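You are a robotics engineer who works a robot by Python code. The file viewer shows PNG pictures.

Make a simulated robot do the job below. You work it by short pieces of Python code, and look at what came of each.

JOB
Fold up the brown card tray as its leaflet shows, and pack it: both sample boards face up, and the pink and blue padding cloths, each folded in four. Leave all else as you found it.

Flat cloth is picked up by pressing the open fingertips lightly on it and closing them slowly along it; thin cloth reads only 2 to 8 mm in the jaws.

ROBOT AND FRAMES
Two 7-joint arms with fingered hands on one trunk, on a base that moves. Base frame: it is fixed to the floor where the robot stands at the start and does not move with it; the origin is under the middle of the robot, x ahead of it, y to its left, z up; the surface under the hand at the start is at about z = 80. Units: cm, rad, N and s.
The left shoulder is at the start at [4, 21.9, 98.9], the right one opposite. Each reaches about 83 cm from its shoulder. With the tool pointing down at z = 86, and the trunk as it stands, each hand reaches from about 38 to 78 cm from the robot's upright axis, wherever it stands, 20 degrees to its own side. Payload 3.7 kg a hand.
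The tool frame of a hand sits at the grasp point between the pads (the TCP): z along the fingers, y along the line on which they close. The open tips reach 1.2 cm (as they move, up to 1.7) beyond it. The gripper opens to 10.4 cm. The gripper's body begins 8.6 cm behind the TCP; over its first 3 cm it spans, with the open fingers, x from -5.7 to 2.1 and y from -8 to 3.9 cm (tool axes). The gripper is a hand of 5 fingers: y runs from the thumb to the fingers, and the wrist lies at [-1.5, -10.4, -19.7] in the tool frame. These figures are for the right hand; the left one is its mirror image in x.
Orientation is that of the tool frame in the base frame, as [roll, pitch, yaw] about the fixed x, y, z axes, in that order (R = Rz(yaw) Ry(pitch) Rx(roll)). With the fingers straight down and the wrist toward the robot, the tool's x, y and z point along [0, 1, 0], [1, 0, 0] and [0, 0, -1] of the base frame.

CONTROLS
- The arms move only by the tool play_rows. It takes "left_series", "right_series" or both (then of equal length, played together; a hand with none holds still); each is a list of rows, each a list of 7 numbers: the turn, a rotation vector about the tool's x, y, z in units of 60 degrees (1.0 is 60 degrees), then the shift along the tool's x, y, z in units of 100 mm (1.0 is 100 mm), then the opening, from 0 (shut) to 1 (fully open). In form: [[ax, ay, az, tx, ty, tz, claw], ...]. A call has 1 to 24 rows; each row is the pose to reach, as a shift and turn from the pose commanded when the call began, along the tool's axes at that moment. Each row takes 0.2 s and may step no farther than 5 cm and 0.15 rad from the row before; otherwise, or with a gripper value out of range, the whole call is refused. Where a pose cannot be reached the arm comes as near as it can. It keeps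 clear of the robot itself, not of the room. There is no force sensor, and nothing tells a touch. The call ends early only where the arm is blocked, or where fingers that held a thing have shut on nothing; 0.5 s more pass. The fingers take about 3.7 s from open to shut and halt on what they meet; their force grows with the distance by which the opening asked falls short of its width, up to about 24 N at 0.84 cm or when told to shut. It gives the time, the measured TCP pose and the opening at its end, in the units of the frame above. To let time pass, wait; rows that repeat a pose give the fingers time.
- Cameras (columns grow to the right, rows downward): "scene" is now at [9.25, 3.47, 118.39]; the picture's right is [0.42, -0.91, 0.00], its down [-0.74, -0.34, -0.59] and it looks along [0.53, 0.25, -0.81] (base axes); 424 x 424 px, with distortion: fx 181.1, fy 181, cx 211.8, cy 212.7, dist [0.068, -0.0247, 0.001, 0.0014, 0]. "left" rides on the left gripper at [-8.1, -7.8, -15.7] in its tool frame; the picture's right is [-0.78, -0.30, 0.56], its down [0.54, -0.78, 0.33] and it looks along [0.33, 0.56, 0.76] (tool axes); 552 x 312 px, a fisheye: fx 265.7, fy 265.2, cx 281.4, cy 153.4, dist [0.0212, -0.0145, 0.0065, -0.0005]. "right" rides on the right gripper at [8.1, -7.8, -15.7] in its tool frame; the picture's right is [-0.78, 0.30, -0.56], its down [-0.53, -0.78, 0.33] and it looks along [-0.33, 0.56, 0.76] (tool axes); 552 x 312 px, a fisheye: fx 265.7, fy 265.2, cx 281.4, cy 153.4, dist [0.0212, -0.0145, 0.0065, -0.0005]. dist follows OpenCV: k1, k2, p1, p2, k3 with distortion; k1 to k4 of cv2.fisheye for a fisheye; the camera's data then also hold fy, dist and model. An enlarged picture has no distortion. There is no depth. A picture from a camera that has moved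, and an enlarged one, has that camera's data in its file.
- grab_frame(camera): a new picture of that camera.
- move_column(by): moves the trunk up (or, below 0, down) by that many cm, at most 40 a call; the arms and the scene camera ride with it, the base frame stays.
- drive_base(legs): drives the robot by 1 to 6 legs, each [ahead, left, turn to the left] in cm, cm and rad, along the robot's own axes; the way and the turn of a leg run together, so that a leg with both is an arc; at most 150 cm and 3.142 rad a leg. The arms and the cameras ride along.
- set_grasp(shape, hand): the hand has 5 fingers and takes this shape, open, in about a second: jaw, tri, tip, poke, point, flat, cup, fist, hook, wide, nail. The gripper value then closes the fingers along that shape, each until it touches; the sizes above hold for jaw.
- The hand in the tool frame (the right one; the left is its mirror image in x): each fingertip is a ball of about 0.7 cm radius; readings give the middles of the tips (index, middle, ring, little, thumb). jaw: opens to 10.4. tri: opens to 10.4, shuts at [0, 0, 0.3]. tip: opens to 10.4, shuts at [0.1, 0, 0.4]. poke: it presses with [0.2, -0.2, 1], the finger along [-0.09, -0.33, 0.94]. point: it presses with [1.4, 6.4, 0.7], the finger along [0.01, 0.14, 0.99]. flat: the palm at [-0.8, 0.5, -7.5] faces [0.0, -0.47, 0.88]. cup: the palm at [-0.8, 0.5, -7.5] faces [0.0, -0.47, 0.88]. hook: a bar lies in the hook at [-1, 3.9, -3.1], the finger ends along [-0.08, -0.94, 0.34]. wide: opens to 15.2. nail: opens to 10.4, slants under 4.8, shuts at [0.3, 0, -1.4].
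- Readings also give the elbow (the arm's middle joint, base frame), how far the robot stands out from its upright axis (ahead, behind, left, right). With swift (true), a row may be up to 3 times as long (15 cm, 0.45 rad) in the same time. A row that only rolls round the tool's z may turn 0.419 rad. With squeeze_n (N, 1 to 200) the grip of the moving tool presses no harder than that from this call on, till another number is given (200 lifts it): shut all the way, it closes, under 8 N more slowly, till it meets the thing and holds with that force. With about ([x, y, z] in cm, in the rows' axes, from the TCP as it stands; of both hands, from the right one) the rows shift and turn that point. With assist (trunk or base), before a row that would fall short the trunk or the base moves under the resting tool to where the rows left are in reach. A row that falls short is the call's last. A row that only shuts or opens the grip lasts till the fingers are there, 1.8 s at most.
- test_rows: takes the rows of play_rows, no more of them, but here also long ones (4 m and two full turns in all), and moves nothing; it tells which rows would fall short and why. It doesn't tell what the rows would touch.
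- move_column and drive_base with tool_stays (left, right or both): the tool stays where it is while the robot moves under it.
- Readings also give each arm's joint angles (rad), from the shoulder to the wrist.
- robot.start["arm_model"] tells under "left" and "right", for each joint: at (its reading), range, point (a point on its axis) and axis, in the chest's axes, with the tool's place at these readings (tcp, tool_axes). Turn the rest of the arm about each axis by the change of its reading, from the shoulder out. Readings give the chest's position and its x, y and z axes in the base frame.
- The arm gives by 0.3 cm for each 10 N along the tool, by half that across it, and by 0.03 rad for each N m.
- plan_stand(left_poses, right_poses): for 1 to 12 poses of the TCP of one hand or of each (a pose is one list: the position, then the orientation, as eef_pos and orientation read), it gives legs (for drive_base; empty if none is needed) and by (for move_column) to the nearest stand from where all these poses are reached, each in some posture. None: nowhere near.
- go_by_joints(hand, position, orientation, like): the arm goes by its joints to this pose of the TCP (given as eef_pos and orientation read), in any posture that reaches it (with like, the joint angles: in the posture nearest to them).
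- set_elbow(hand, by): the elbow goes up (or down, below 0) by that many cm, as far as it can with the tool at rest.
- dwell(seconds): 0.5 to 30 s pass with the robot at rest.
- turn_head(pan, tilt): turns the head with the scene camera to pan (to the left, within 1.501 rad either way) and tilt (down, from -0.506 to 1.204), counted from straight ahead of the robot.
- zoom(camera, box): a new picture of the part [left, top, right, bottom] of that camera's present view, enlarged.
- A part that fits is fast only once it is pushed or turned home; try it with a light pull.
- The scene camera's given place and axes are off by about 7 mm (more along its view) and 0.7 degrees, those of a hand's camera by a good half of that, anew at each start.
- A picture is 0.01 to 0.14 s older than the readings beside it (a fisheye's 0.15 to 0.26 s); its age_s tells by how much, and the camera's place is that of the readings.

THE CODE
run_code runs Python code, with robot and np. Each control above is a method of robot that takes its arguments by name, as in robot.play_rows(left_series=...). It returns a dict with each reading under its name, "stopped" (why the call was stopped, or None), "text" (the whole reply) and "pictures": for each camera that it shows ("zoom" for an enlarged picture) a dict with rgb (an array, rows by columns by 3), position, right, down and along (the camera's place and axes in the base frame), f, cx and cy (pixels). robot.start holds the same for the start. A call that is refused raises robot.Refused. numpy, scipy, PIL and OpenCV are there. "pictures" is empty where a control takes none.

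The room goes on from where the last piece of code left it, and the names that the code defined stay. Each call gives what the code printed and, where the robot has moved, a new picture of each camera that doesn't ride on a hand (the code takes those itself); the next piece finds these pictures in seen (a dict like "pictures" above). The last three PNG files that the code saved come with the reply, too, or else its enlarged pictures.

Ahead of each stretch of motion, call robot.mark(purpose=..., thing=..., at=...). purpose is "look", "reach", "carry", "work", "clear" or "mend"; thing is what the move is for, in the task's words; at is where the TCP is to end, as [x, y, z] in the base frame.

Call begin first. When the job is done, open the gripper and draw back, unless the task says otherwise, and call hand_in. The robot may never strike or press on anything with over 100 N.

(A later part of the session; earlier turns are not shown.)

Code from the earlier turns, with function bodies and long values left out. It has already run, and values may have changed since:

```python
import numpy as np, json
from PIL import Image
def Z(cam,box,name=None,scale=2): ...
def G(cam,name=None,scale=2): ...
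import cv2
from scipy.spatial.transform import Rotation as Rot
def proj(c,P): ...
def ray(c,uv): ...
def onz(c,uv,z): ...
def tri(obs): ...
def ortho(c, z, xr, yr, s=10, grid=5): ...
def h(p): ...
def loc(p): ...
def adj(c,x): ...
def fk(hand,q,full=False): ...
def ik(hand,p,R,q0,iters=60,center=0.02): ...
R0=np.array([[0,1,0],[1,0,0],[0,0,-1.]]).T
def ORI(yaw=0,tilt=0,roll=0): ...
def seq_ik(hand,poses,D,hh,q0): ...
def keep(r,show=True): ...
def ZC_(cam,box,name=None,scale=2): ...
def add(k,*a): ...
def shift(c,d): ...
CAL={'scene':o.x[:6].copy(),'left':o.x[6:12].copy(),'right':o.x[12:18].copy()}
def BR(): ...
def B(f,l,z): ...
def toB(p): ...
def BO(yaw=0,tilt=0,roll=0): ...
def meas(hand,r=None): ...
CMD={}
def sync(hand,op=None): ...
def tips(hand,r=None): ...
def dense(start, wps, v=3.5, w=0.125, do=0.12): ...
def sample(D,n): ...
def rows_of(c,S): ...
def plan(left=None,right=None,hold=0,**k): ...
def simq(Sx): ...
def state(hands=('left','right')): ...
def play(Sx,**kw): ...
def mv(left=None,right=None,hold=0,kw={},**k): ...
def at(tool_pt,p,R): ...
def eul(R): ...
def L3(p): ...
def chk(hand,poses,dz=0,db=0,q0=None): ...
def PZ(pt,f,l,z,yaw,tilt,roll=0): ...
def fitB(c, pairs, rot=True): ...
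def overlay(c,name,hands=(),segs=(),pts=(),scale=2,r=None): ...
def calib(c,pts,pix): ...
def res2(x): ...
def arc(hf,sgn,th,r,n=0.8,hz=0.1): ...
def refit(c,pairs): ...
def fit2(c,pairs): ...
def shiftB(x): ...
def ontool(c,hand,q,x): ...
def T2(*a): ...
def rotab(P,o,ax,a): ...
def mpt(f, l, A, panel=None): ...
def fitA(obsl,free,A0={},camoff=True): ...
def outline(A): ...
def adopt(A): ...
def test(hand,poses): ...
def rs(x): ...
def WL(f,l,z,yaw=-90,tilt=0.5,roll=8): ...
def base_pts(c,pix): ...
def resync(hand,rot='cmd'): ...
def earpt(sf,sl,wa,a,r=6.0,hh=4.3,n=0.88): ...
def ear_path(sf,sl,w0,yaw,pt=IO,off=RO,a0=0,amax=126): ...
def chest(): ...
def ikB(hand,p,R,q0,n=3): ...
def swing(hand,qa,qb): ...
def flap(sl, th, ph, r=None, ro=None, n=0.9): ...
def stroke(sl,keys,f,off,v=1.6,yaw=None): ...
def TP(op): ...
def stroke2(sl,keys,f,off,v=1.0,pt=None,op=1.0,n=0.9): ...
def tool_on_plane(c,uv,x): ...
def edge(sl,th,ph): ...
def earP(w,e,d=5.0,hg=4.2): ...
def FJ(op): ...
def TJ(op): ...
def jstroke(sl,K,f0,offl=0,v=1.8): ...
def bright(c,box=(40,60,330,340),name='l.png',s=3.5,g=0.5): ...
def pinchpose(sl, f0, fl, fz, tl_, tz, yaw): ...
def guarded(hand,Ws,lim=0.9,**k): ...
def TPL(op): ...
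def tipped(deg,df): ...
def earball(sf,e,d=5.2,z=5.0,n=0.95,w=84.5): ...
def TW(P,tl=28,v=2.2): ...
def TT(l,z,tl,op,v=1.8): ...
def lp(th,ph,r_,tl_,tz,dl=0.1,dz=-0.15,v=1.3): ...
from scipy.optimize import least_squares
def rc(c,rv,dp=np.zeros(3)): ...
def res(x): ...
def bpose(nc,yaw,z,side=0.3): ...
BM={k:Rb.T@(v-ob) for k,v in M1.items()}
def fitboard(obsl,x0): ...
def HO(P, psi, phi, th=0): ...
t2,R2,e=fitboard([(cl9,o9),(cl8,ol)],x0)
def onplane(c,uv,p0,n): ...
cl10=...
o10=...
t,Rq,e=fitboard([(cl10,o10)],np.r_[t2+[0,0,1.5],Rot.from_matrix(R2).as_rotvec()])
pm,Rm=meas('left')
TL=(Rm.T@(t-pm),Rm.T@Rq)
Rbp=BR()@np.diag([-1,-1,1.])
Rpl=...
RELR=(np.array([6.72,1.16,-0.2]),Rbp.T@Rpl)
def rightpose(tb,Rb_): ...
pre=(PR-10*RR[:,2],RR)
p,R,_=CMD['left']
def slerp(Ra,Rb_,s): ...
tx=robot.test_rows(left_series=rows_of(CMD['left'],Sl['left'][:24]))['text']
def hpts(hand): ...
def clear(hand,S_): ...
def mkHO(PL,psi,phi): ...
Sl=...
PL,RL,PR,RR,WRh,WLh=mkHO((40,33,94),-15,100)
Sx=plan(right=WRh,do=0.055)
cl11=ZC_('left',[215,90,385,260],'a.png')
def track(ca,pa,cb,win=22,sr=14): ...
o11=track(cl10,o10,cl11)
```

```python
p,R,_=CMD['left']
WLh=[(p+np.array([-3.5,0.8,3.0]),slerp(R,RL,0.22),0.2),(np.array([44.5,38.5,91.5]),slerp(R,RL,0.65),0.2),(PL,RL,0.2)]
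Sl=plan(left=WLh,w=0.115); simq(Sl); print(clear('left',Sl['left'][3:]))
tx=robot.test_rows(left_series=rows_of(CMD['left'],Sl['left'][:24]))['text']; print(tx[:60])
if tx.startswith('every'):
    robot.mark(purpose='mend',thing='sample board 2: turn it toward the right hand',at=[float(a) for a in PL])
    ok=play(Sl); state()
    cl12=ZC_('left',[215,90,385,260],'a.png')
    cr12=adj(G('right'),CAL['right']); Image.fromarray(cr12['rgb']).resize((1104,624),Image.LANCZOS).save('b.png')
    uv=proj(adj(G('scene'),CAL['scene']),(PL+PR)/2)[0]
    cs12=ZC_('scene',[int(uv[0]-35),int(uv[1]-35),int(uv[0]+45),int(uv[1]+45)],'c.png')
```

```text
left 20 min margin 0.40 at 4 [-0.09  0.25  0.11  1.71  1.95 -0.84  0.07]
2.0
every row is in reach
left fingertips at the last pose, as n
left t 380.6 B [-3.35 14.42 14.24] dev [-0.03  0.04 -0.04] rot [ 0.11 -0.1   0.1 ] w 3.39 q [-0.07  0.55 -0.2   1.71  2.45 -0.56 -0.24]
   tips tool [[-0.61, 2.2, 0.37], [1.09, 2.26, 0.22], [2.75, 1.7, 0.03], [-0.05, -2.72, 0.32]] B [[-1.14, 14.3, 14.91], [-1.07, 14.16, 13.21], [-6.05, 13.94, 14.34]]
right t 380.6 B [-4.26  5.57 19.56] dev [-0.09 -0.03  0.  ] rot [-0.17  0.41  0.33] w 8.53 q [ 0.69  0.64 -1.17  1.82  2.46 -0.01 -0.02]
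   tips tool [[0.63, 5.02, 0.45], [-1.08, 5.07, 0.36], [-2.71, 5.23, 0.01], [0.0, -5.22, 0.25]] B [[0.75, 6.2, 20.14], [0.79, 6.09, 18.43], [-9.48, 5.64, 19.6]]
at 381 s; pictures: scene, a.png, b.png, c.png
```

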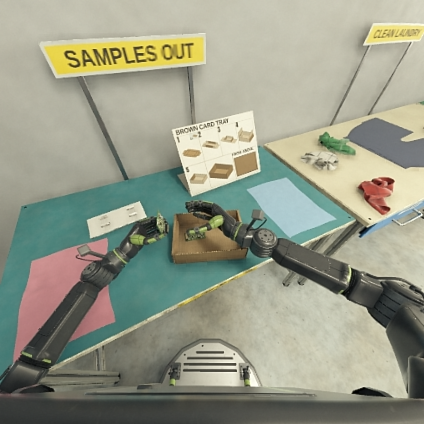

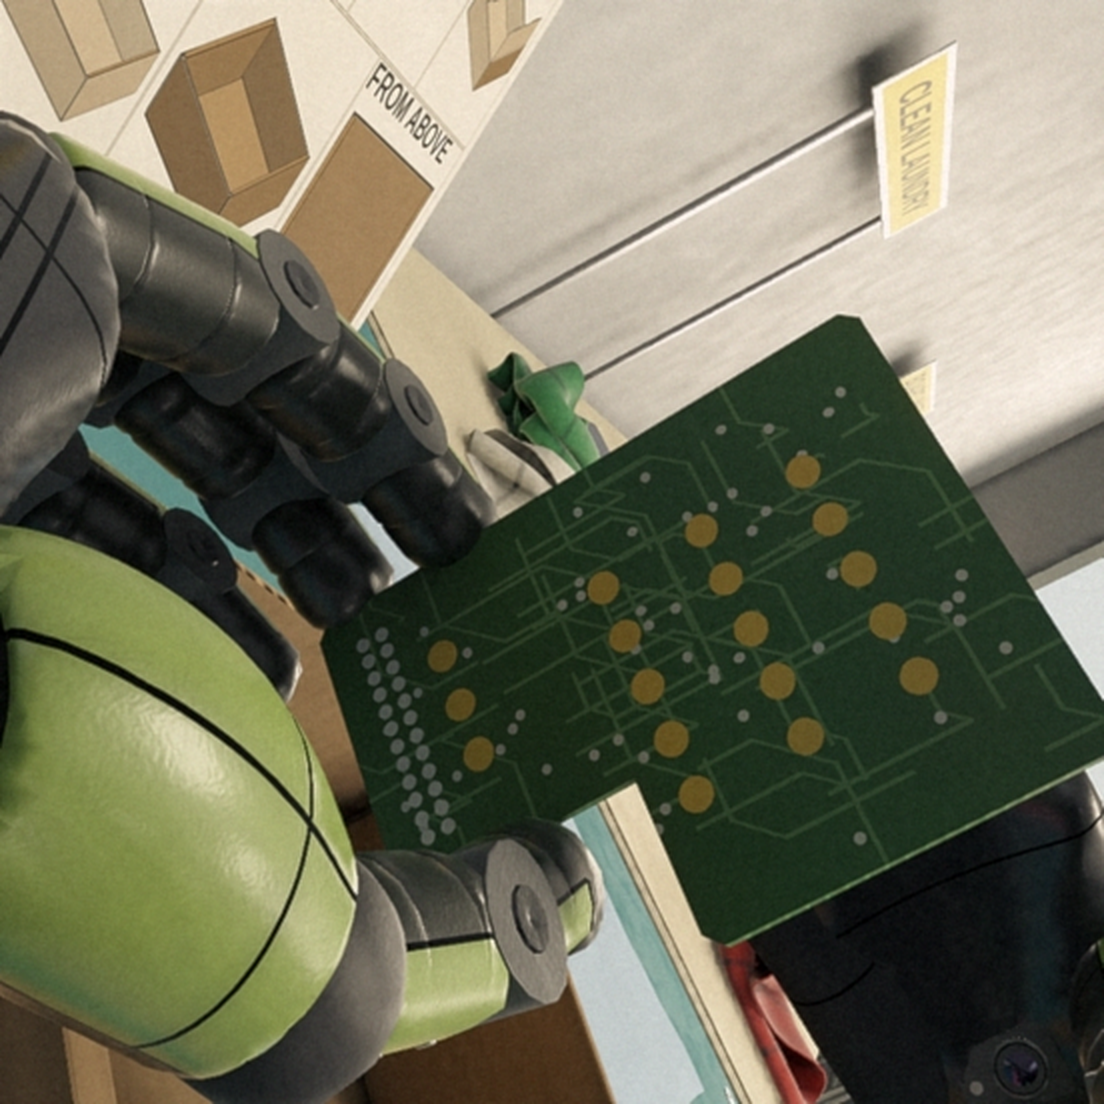

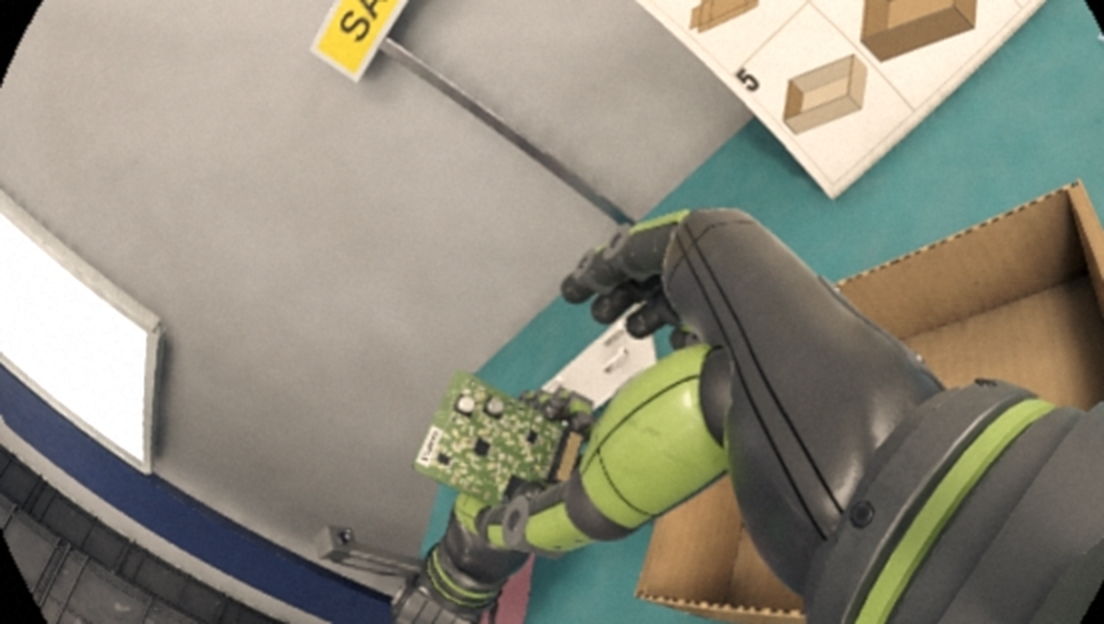

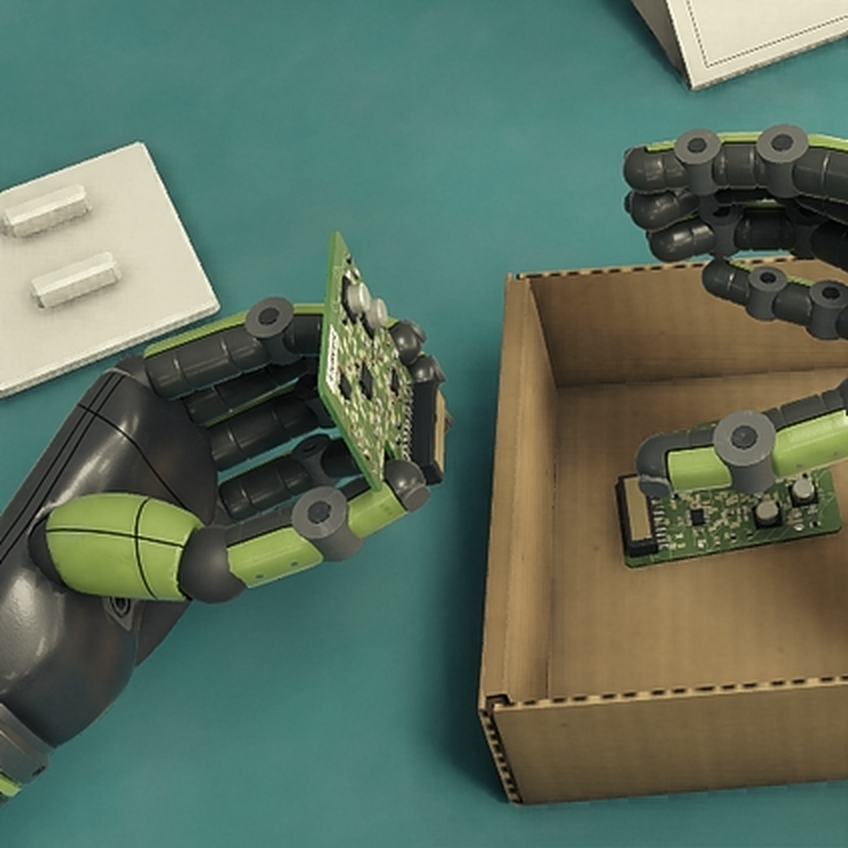

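```python
cr12=ZC_('right',[195,170,305,280],'a.png')
o12={'p1':(442,656),'p2':(478,754),'p3':(602,588),'p4':(696,794),'p5':(701,530),'p6':(804,736),'p7':(802,471),'p8':(918,676),'uFR':(848,316),'unotchI':(636,783),'unotchO':(714,938)}
pm,Rm=meas('left'); xb=np.r_[pm+Rm@TL[0],Rot.from_matrix(Rm@TL[1]).as_rotvec()]
t,Rq,e=fitboard([(cl12,o12)],xb); print(t,Rm.T@(t-pm),Rm.T@Rq,e)
segs=lambda t,Rq:[(t+Rq@BM[a],t+Rq@BM[b]) for a,b in zip(['NR','FR','FL','notchO','notchI','NL'],['FR','FL','notchO','notchI','NL','NR'])]
overlay(cr12,'b.png',hands=('left','right'),segs=segs(t,Rq)); overlay(cs12,'c.png',hands=('left','right'),segs=segs(t,Rq))
```

```text
[39.7  32.38 92.4 ] [ 1.66 -0.11  0.44] [[-1.   -0.02  0.07]
 [ 0.01 -1.   -0.02]
 [ 0.07 -0.02  1.  ]] 2.342440530814997
at 381 s; pictures: a.png, b.png, c.png
```

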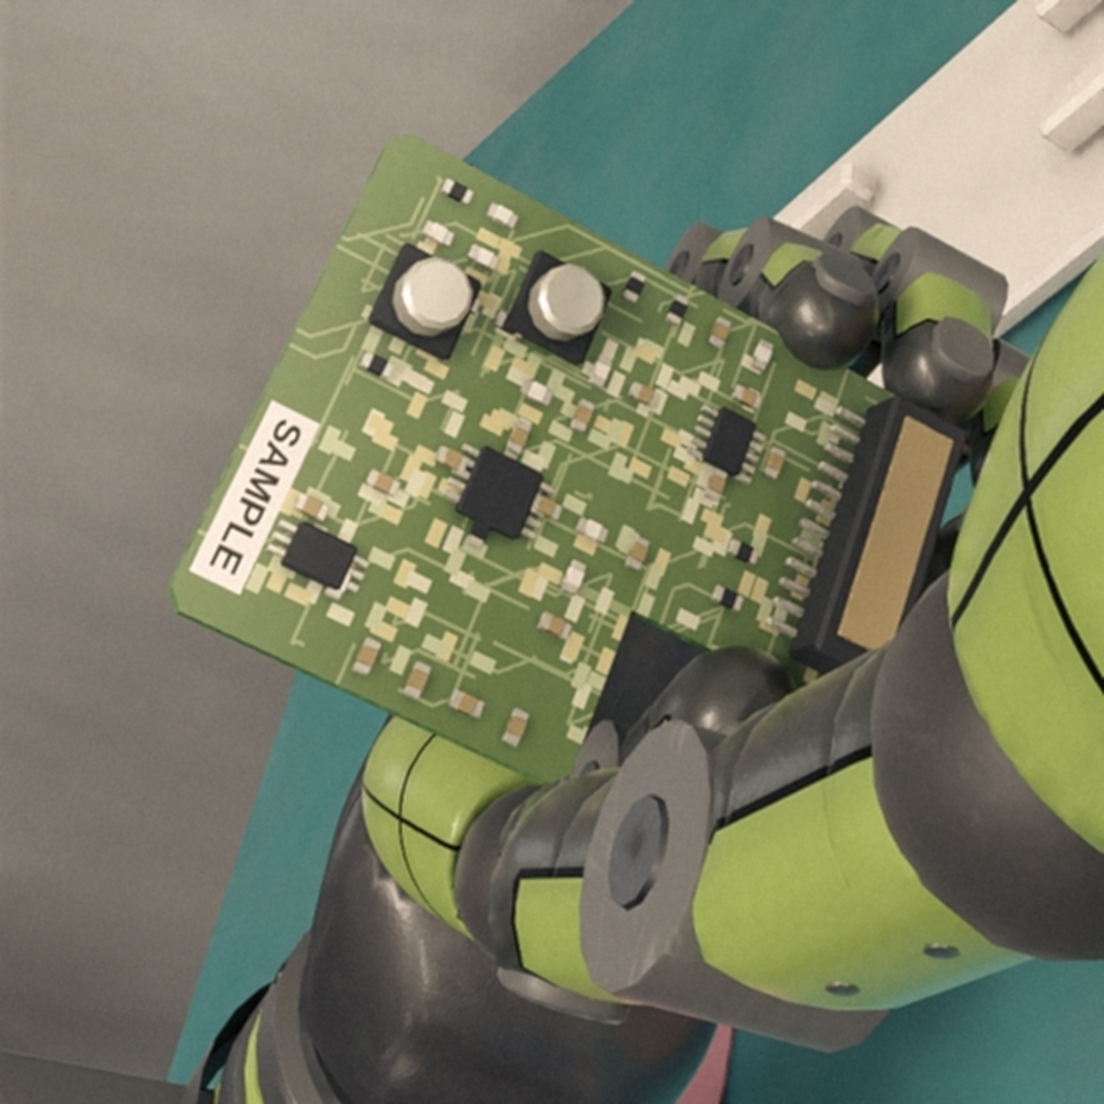

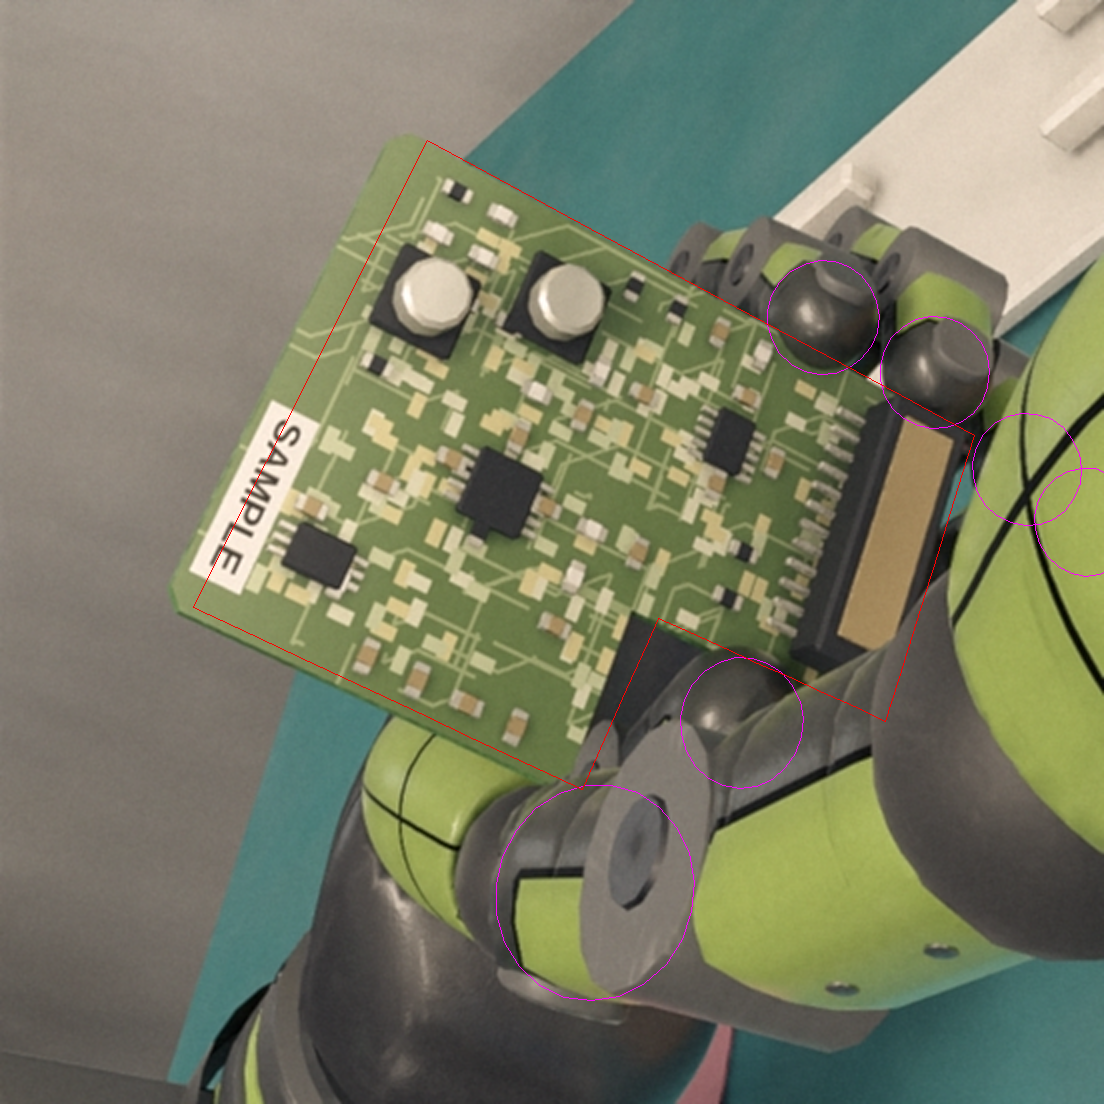

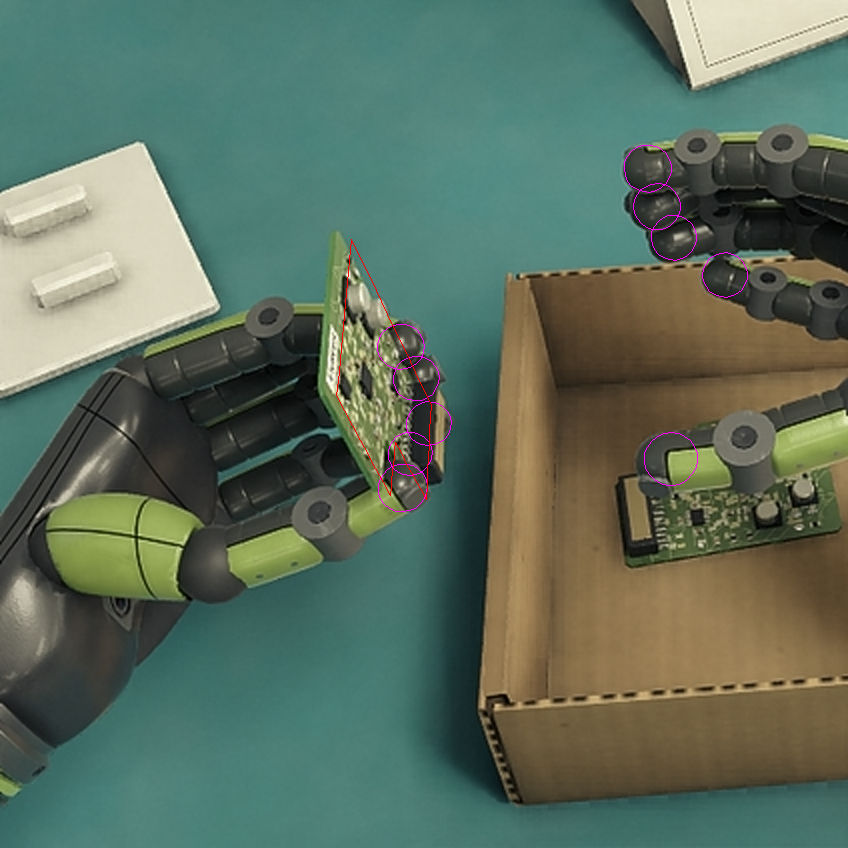

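```python
or12={'FR':(399,137),'FL':(172,595),'s1':(457,190),'s2':(634,286),'s3':(678,309),'chip':(502,493),'chip2':(731,441),'chip3':(319,556),'s4':(727,598),'notchI':(634,611),'g2':(908,417),'g3':(952,436)}
os12={'FR':(338,235),'FL':(325,387),'chip':(366,383),'chip3':(345,386),'chip2':(395,383)}
def fitboard2(obsl,x0):
    def rs(x):
        R=Rot.from_rotvec(x[3:6]).as_matrix(); r=[]
        for c,d,wt in obsl:
            for k,uv in d.items(): r+=list(wt*(proj(c,x[:3]+x[6]*R@BM[k])[0]-np.array(h(uv))))
        return r
    s=least_squares(rs,np.r_[x0,1.0]); return s.x[:3],Rot.from_rotvec(s.x[3:6]).as_matrix(),s.x[6],np.round(s.fun,1)
t3,R3,sc,f_=fitboard2([(cl12,o12,1),(cr12,or12,1),(cs12,os12,2)],xb); print(t3,Rm.T@(t3-pm),Rm.T@R3,sc,f_)
tr,Rr,e=fitboard([(cr12,or12)],xb); print('right only',tr,Rm.T@(tr-pm),Rm.T@Rr,e)
for nm,(tt,RRq,s_) in {'all':(t3,R3,sc),'right':(tr,Rr,1),'left':(t,Rq,1)}.items(): print(nm,Rm.T@(tt+s_*RRq@[6.72,1.16,0]-pm))
overlay(cs12,'c.png',hands=('left','right'),segs=segs(t3,R3*sc))
```

```text
[39.74 32.65 92.55] [ 1.47 -0.14  0.2 ] [[-1.   -0.02  0.07]
 [ 0.02 -1.   -0.01]
 [ 0.07 -0.01  1.  ]] 0.9956027039886448 [ 1.7 -4.6  1.6 -4.1  1.6 -5.7  3.  -4.5  1.6 -5.9  4.2 -5.2  2.3 -6.9  4.2 -5.6  1.  -6.5 -0.1 -6.6  3.5 -2.7  4.2  3.4  1.1  4.3  1.   4.1  1.9  4.2  1.5
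  4.1  2.2  3.1  1.5  2.4  2.3  2.5  0.9  4.8  1.1  2.6  4.   0.3  3.3  2.5  1.7  3.4  0.8  6.2  2.7  2.1  2.6  4.9  1.2  3.4]
right only [39.83 32.73 92.59] [ 1.41 -0.08  0.11] [[-1.   -0.01  0.09]
 [ 0.01 -1.    0.  ]
 [ 0.09  0.    1.  ]] 2.4655480219835795
all [-5.22 -1.19  0.64]
right [-5.3  -1.14  0.68]
left [-5.06 -1.18  0.88]
at 381 s; pictures: c.png
```

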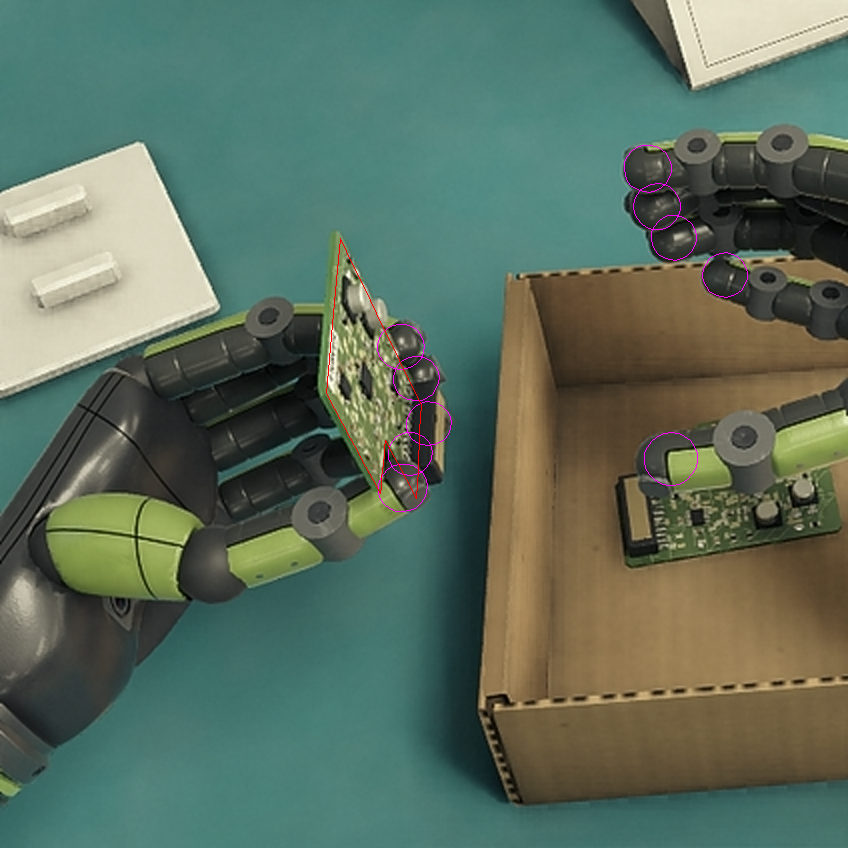

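```python
PR,RR=rightpose(t3,R3); print(PR-CMD['right'][0])
robot.mark(purpose='mend',thing='sample board 2: take it by its long edges',at=[float(a) for a in PR])
ok=mv(right=[(PR-3*RR[:,2],RR,0.76,2.5),(PR,RR,0.76,1.2)],do=0.055)
print('tips in board frame',[(R3.T@(x-t3)).round(2).tolist() for x in tips('right')]); print('left',[(R3.T@(x-t3)).round(2).tolist() for x in tips('left')])
cr13=ZC_('right',[165,90,335,260],'a.png')
uv=proj(adj(G('scene'),CAL['scene']),PR)[0]
cs13=ZC_('scene',[int(uv[0]-22),int(uv[1]-18),int(uv[0]+28),int(uv[1]+32)],'b.png')
cl13=ZC_('left',[235,90,405,260],'c.png')
```

```text
[ 2.53  8.87 -0.06]
right t 382.6 B [-4.64 14.76 19.5 ] dev [-0.06 -0.06 -0.  ] rot [-0.24  0.14  0.16] w 7.66 q [ 0.81  0.42 -1.35  1.74  2.46  0.18 -0.01]
   tips tool [[0.58, 4.69, 0.44], [-1.14, 4.72, 0.45], [-2.65, 4.71, -0.01], [0.03, -4.66, 0.26]] B [[0.03, 15.45, 20.0], [0.03, 15.45, 18.28], [-9.3, 14.78, 19.6]]
tips in board frame [[7.32, -3.47, -0.54], [5.61, -3.49, -0.72], [4.06, -3.48, -0.42], [2.33, -3.58, 0.8], [6.78, 5.88, -0.39]]
left [[2.01, -2.21, 0.05], [0.56, -2.47, -0.02], [-1.28, -1.84, -0.18], [-2.95, -2.08, -1.29], [1.39, 2.58, -0.04]]
at 383 s; pictures: scene, a.png, b.png, c.png
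```

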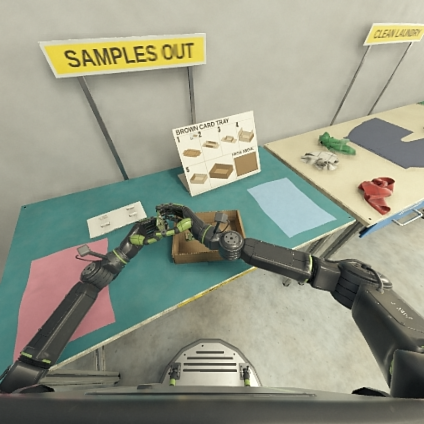

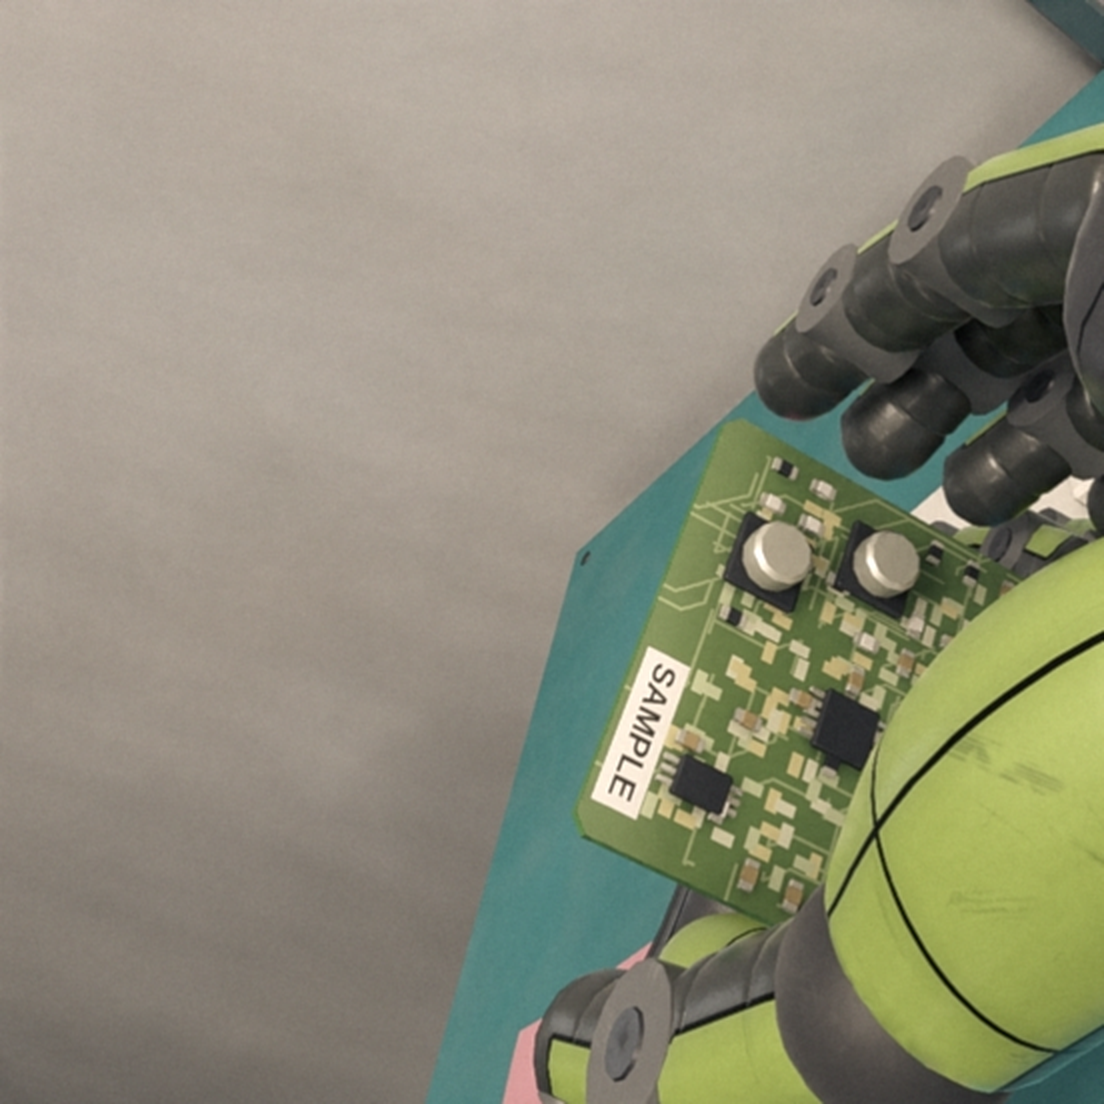

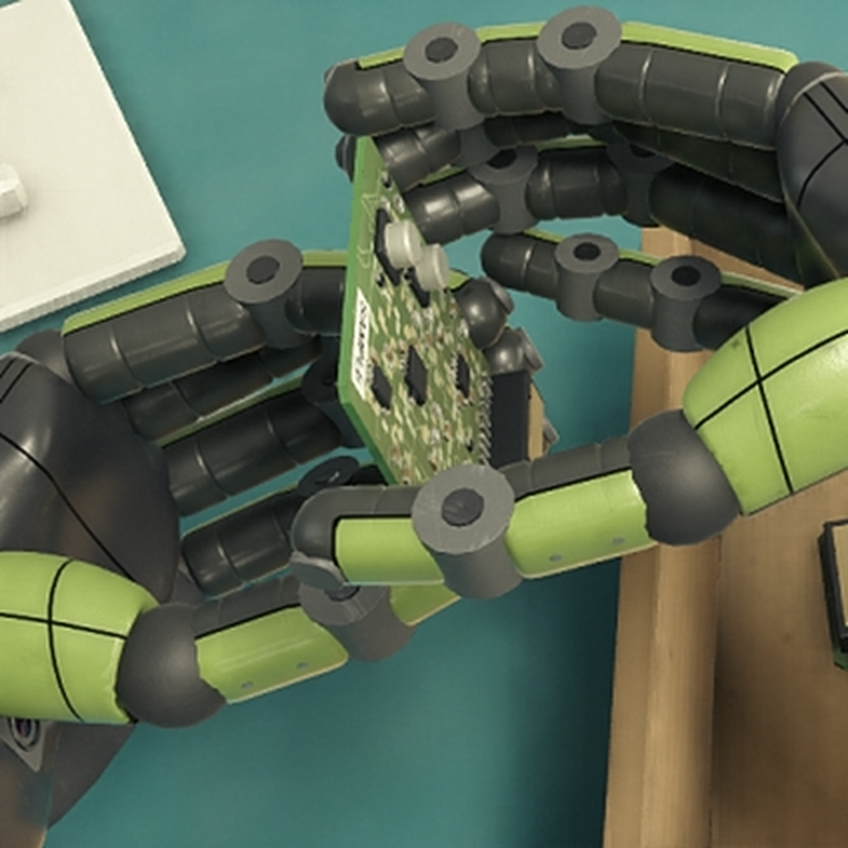

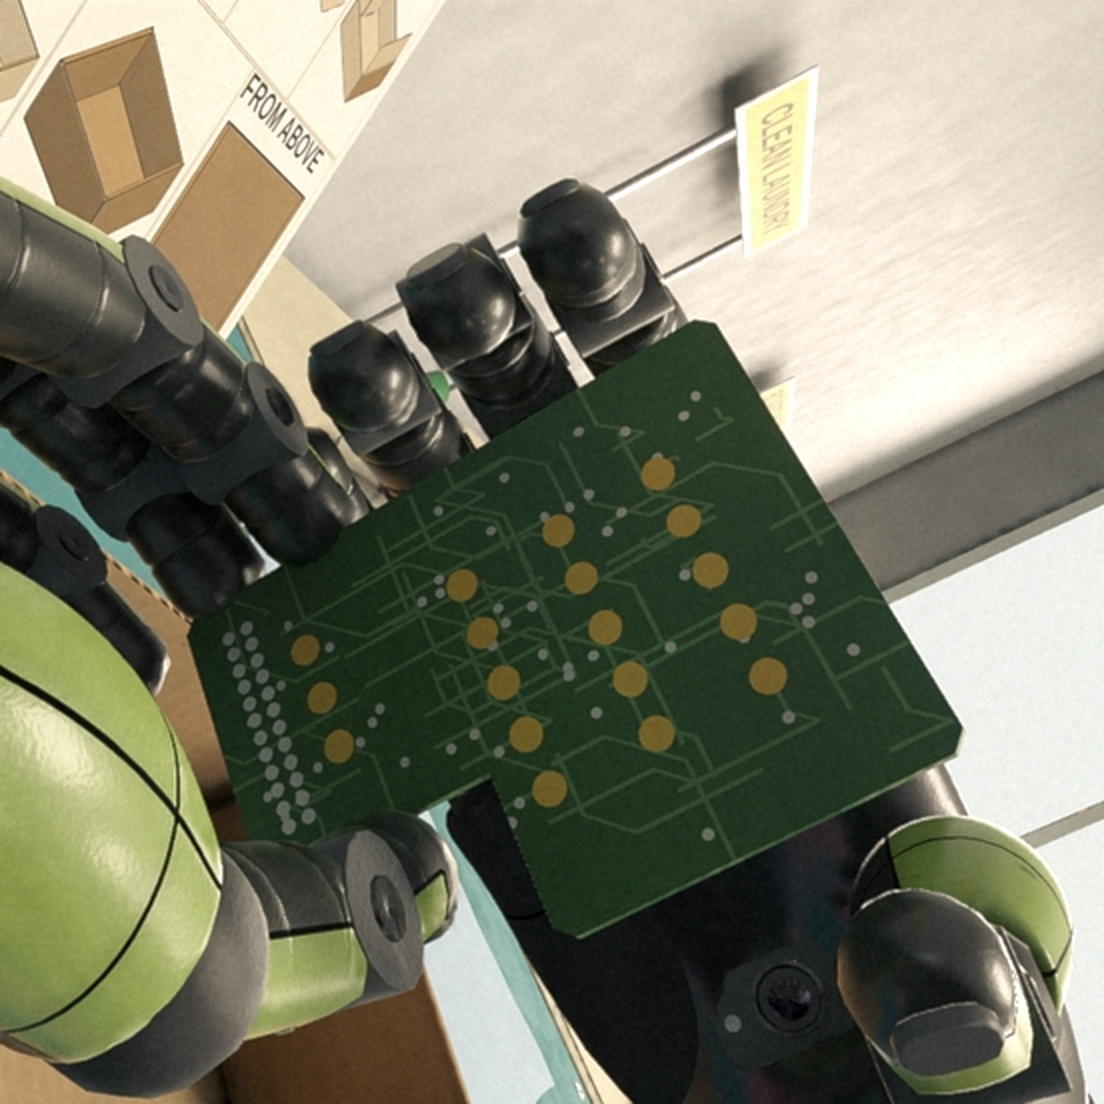

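```python
bal={'index':((578,243),(358,97),(800,376)),'thumb':((928,968),(330,527),(585,1035))}
cor={'FR':((705,322),(367,138),(733,421)),'FL':((961,741),(348,401),(578,824))}
out={}
for k,(a,b,c_) in {**bal,**cor}.items():
    P_,er=tri([(cl13,h(a)),(cs13,h(b)),(cr13,h(c_))]); out[k]=R3.T@(P_-t3); print(k,out[k],er)
gf=(out['FR'][1]-0.08)-out['index'][1]-0.7; gt=out['thumb'][1]-0.7-(out['FL'][1]+0.08); print('gaps',gf,gt,'depth',out['FR'][2]-out['index'][2],out['FL'][2]-out['thumb'][2])
```

```text
index [ 7.11 -3.37 -0.65] [0.28 0.2  0.11]
thumb [ 6.61  5.86 -0.85] [0.3  0.16 0.23]
FR [ 7.9  -1.69 -0.13] [0.25 0.08 0.18]
FL [ 7.81  4.08 -0.21] [0.19 0.03 0.22]
gaps 0.9045261258152566 1.007069796272603 depth 0.515296859870471 0.6441719328214447
at 383 s; pictures: none, as the robot has not moved
```

```python
p,R,_=CMD['right']
ok=play({'right':[(p,R,0.64),(p,R,0.45),(p,R,0.45)]},squeeze_n=10); state()
cr14=ZC_('right',[165,90,335,260],'a.png')
cs14=ZC_('scene',[int(uv[0]-22),int(uv[1]-18),int(uv[0]+28),int(uv[1]+32)],'b.png')
cl14=ZC_('left',[235,90,405,260],'c.png')
```

```text
STOPPED stopped in row 3 (left hand): the held thing left the tool; the commanded pose is now the measured one
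t: 384.4
left_eef_pos: [39.99, 33.17, 93.92]
left_orientation: [0.001, 1.398, -1.83]
left_width: 2.2
left_shape: jaw
left_fingertips: [[-0.51, 1.28, 0.33], [1.11, 1.8, 0.39], [2.86, 1.83, 0.08], [4.34, 1.93, -1.19], [-0.12, -1.63, 0.2]]
left_joint angles: [-0.077, 0.552, -0.194, 1.707, 2.454, -0.565, -0.236]
left_elbow: [10.81, 71.11, 92.7]
right_eef_pos: [38.88, 33.74, 99.27]
right_orientation: [-2.049, -1.555, 0.206]
right_width: 4.44
right_shape: jaw
right_fingertips: [[0.54, 2.82, 0.38], [-1.09, 2.93, 0.34], [-2.7, 3.06, -0.04], [-4.19, 3.48, -1.22], [0.05, -2.8, 0.2]]
right_joint angles: [0.806, 0.422, -1.347, 1.738, 2.457, 0.175, -0.005]
right_elbow: [2.37, -3.01, 99.7]
right joints allow a turn about the tool's z of: [3.316, -2.793]
trunk travel left (down, up): [-43.6, 3.5]
robot x, y, heading: [-7.77, 37.87, -0.416]
stands out: [52.0, 32.0, 45.0, 40.0]
chest position: [-7.75, 37.69, 119.88]
chest axes: [[0.9166, -0.3998, -0.0015], [0.3998, 0.9166, -0.0009], [0.0017, 0.0002, 1.0]]
head pan, tilt: [0.002, 0.848]
stopped in row 3 (left hand): the held thing left the tool; the commanded pose is now the measured one
left t 384.4 B [-3.39 14.53 14.2 ] dev [-0.06  0.16 -0.08] rot [ 0.1  -0.    0.09] w 2.2 q [-0.08  0.55 -0.19  1.71  2.45 -0.56 -0.24]
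   tips tool [[-0.51, 1.28, 0.33], [1.11, 1.8, 0.39], [2.86, 1.83, 0.08], [-0.12, -1.63, 0.2]] B [[-2.1, 14.38, 14.76], [-1.56, 14.07, 13.17], [-5.01, 14.26, 14.35]]
right t 384.4 B [-4.63 14.72 19.55] dev [0. 0. 0.] rot [0. 0. 0.] w 4.44 q [ 0.81  0.42 -1.35  1.74  2.46  0.17 -0.01]
   tips tool [[0.54, 2.82, 0.38], [-1.09, 2.93, 0.34], [-2.7, 3.06, -0.04], [0.05, -2.8, 0.2]] B [[-1.82, 15.25, 20.05], [-1.73, 15.2, 18.42], [-7.43, 14.78, 19.64]]
at 385 s; pictures: scene, a.png, b.png, c.png
```

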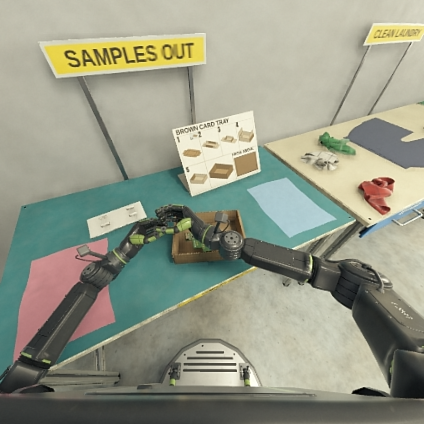

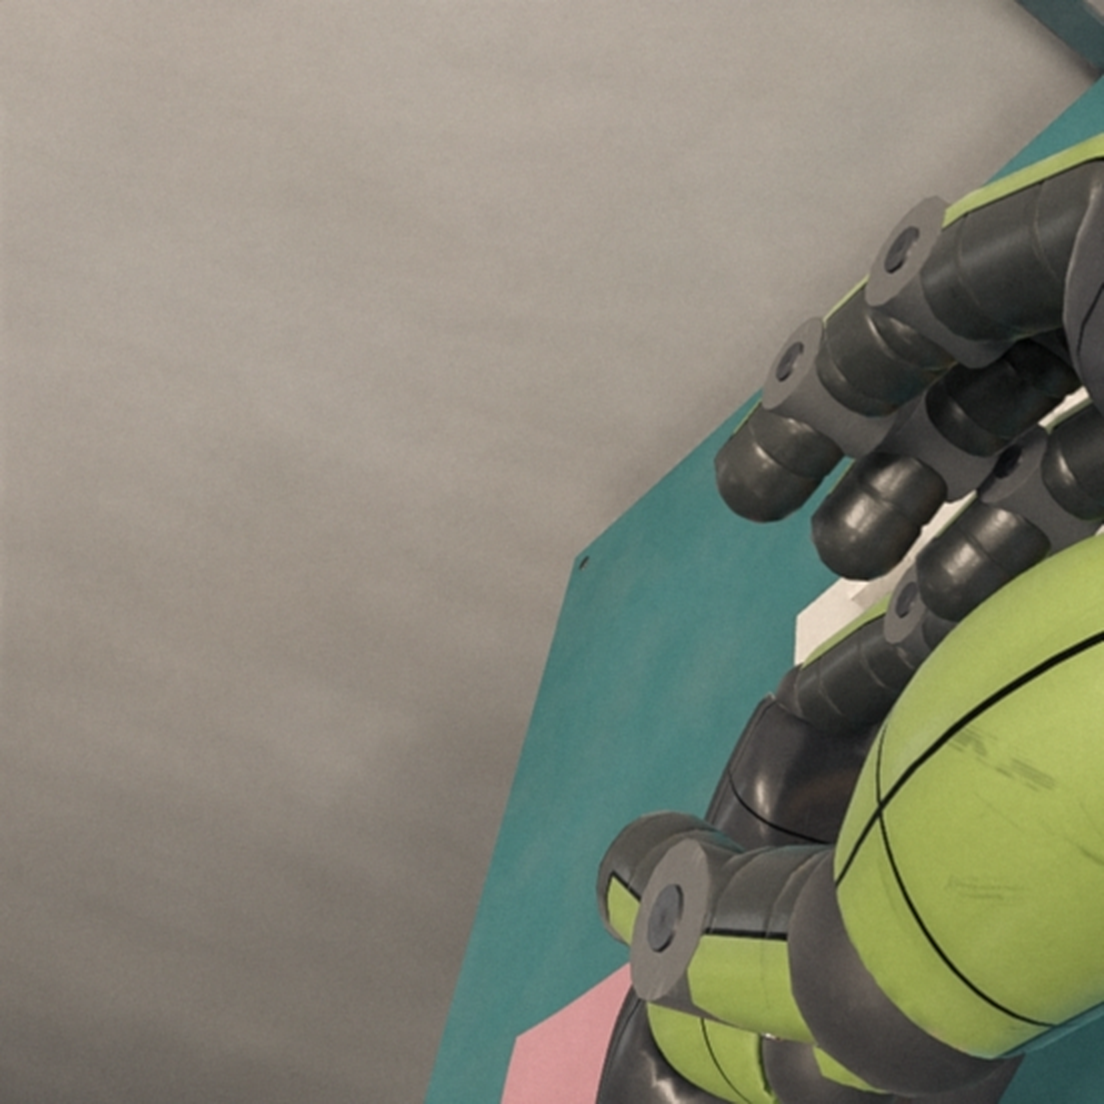

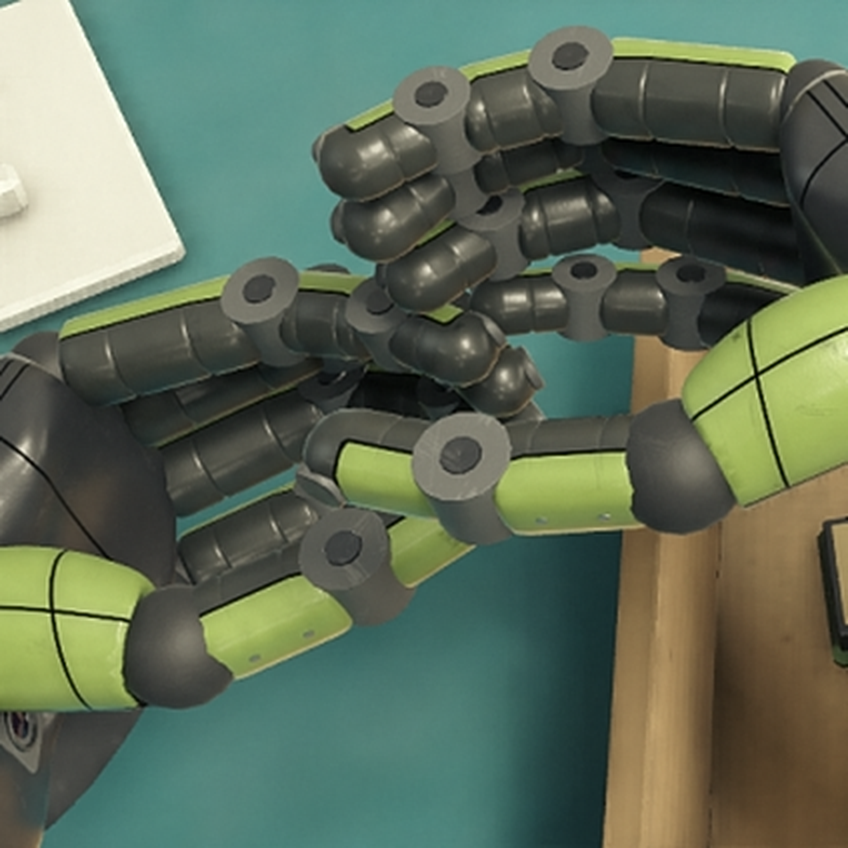

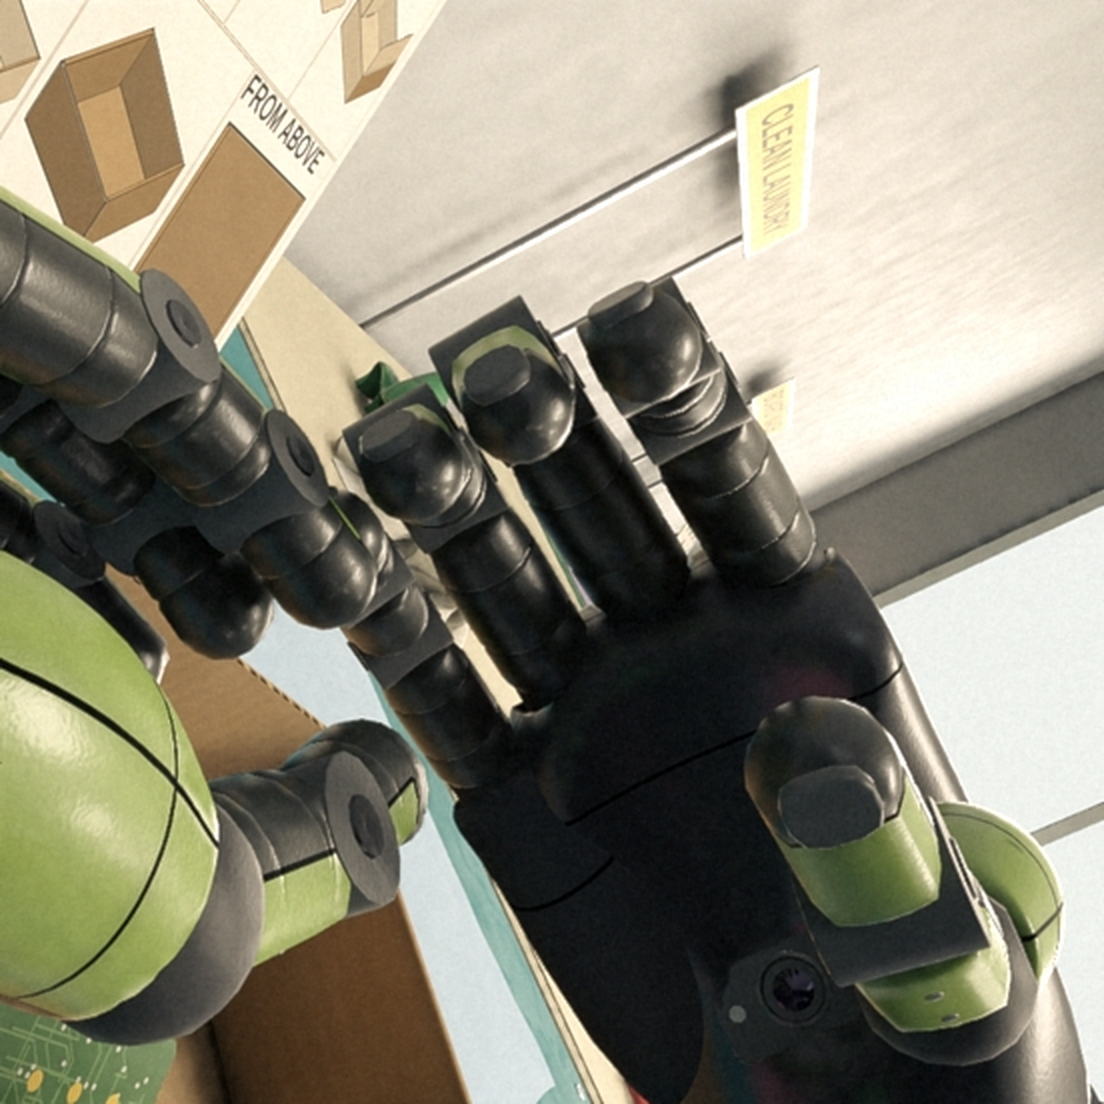

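```python
c=adj(G('left'),CAL['left']); Image.fromarray(c['rgb']).resize((1104,624),Image.LANCZOS).save('a.png')
c=adj(G('right'),CAL['right']); Image.fromarray(c['rgb']).resize((1104,624),Image.LANCZOS).save('b.png')
cs15=ZC_('scene',[150,190,250,290],'c.png')
```

```text
at 385 s; pictures: a.png, b.png, c.png
```

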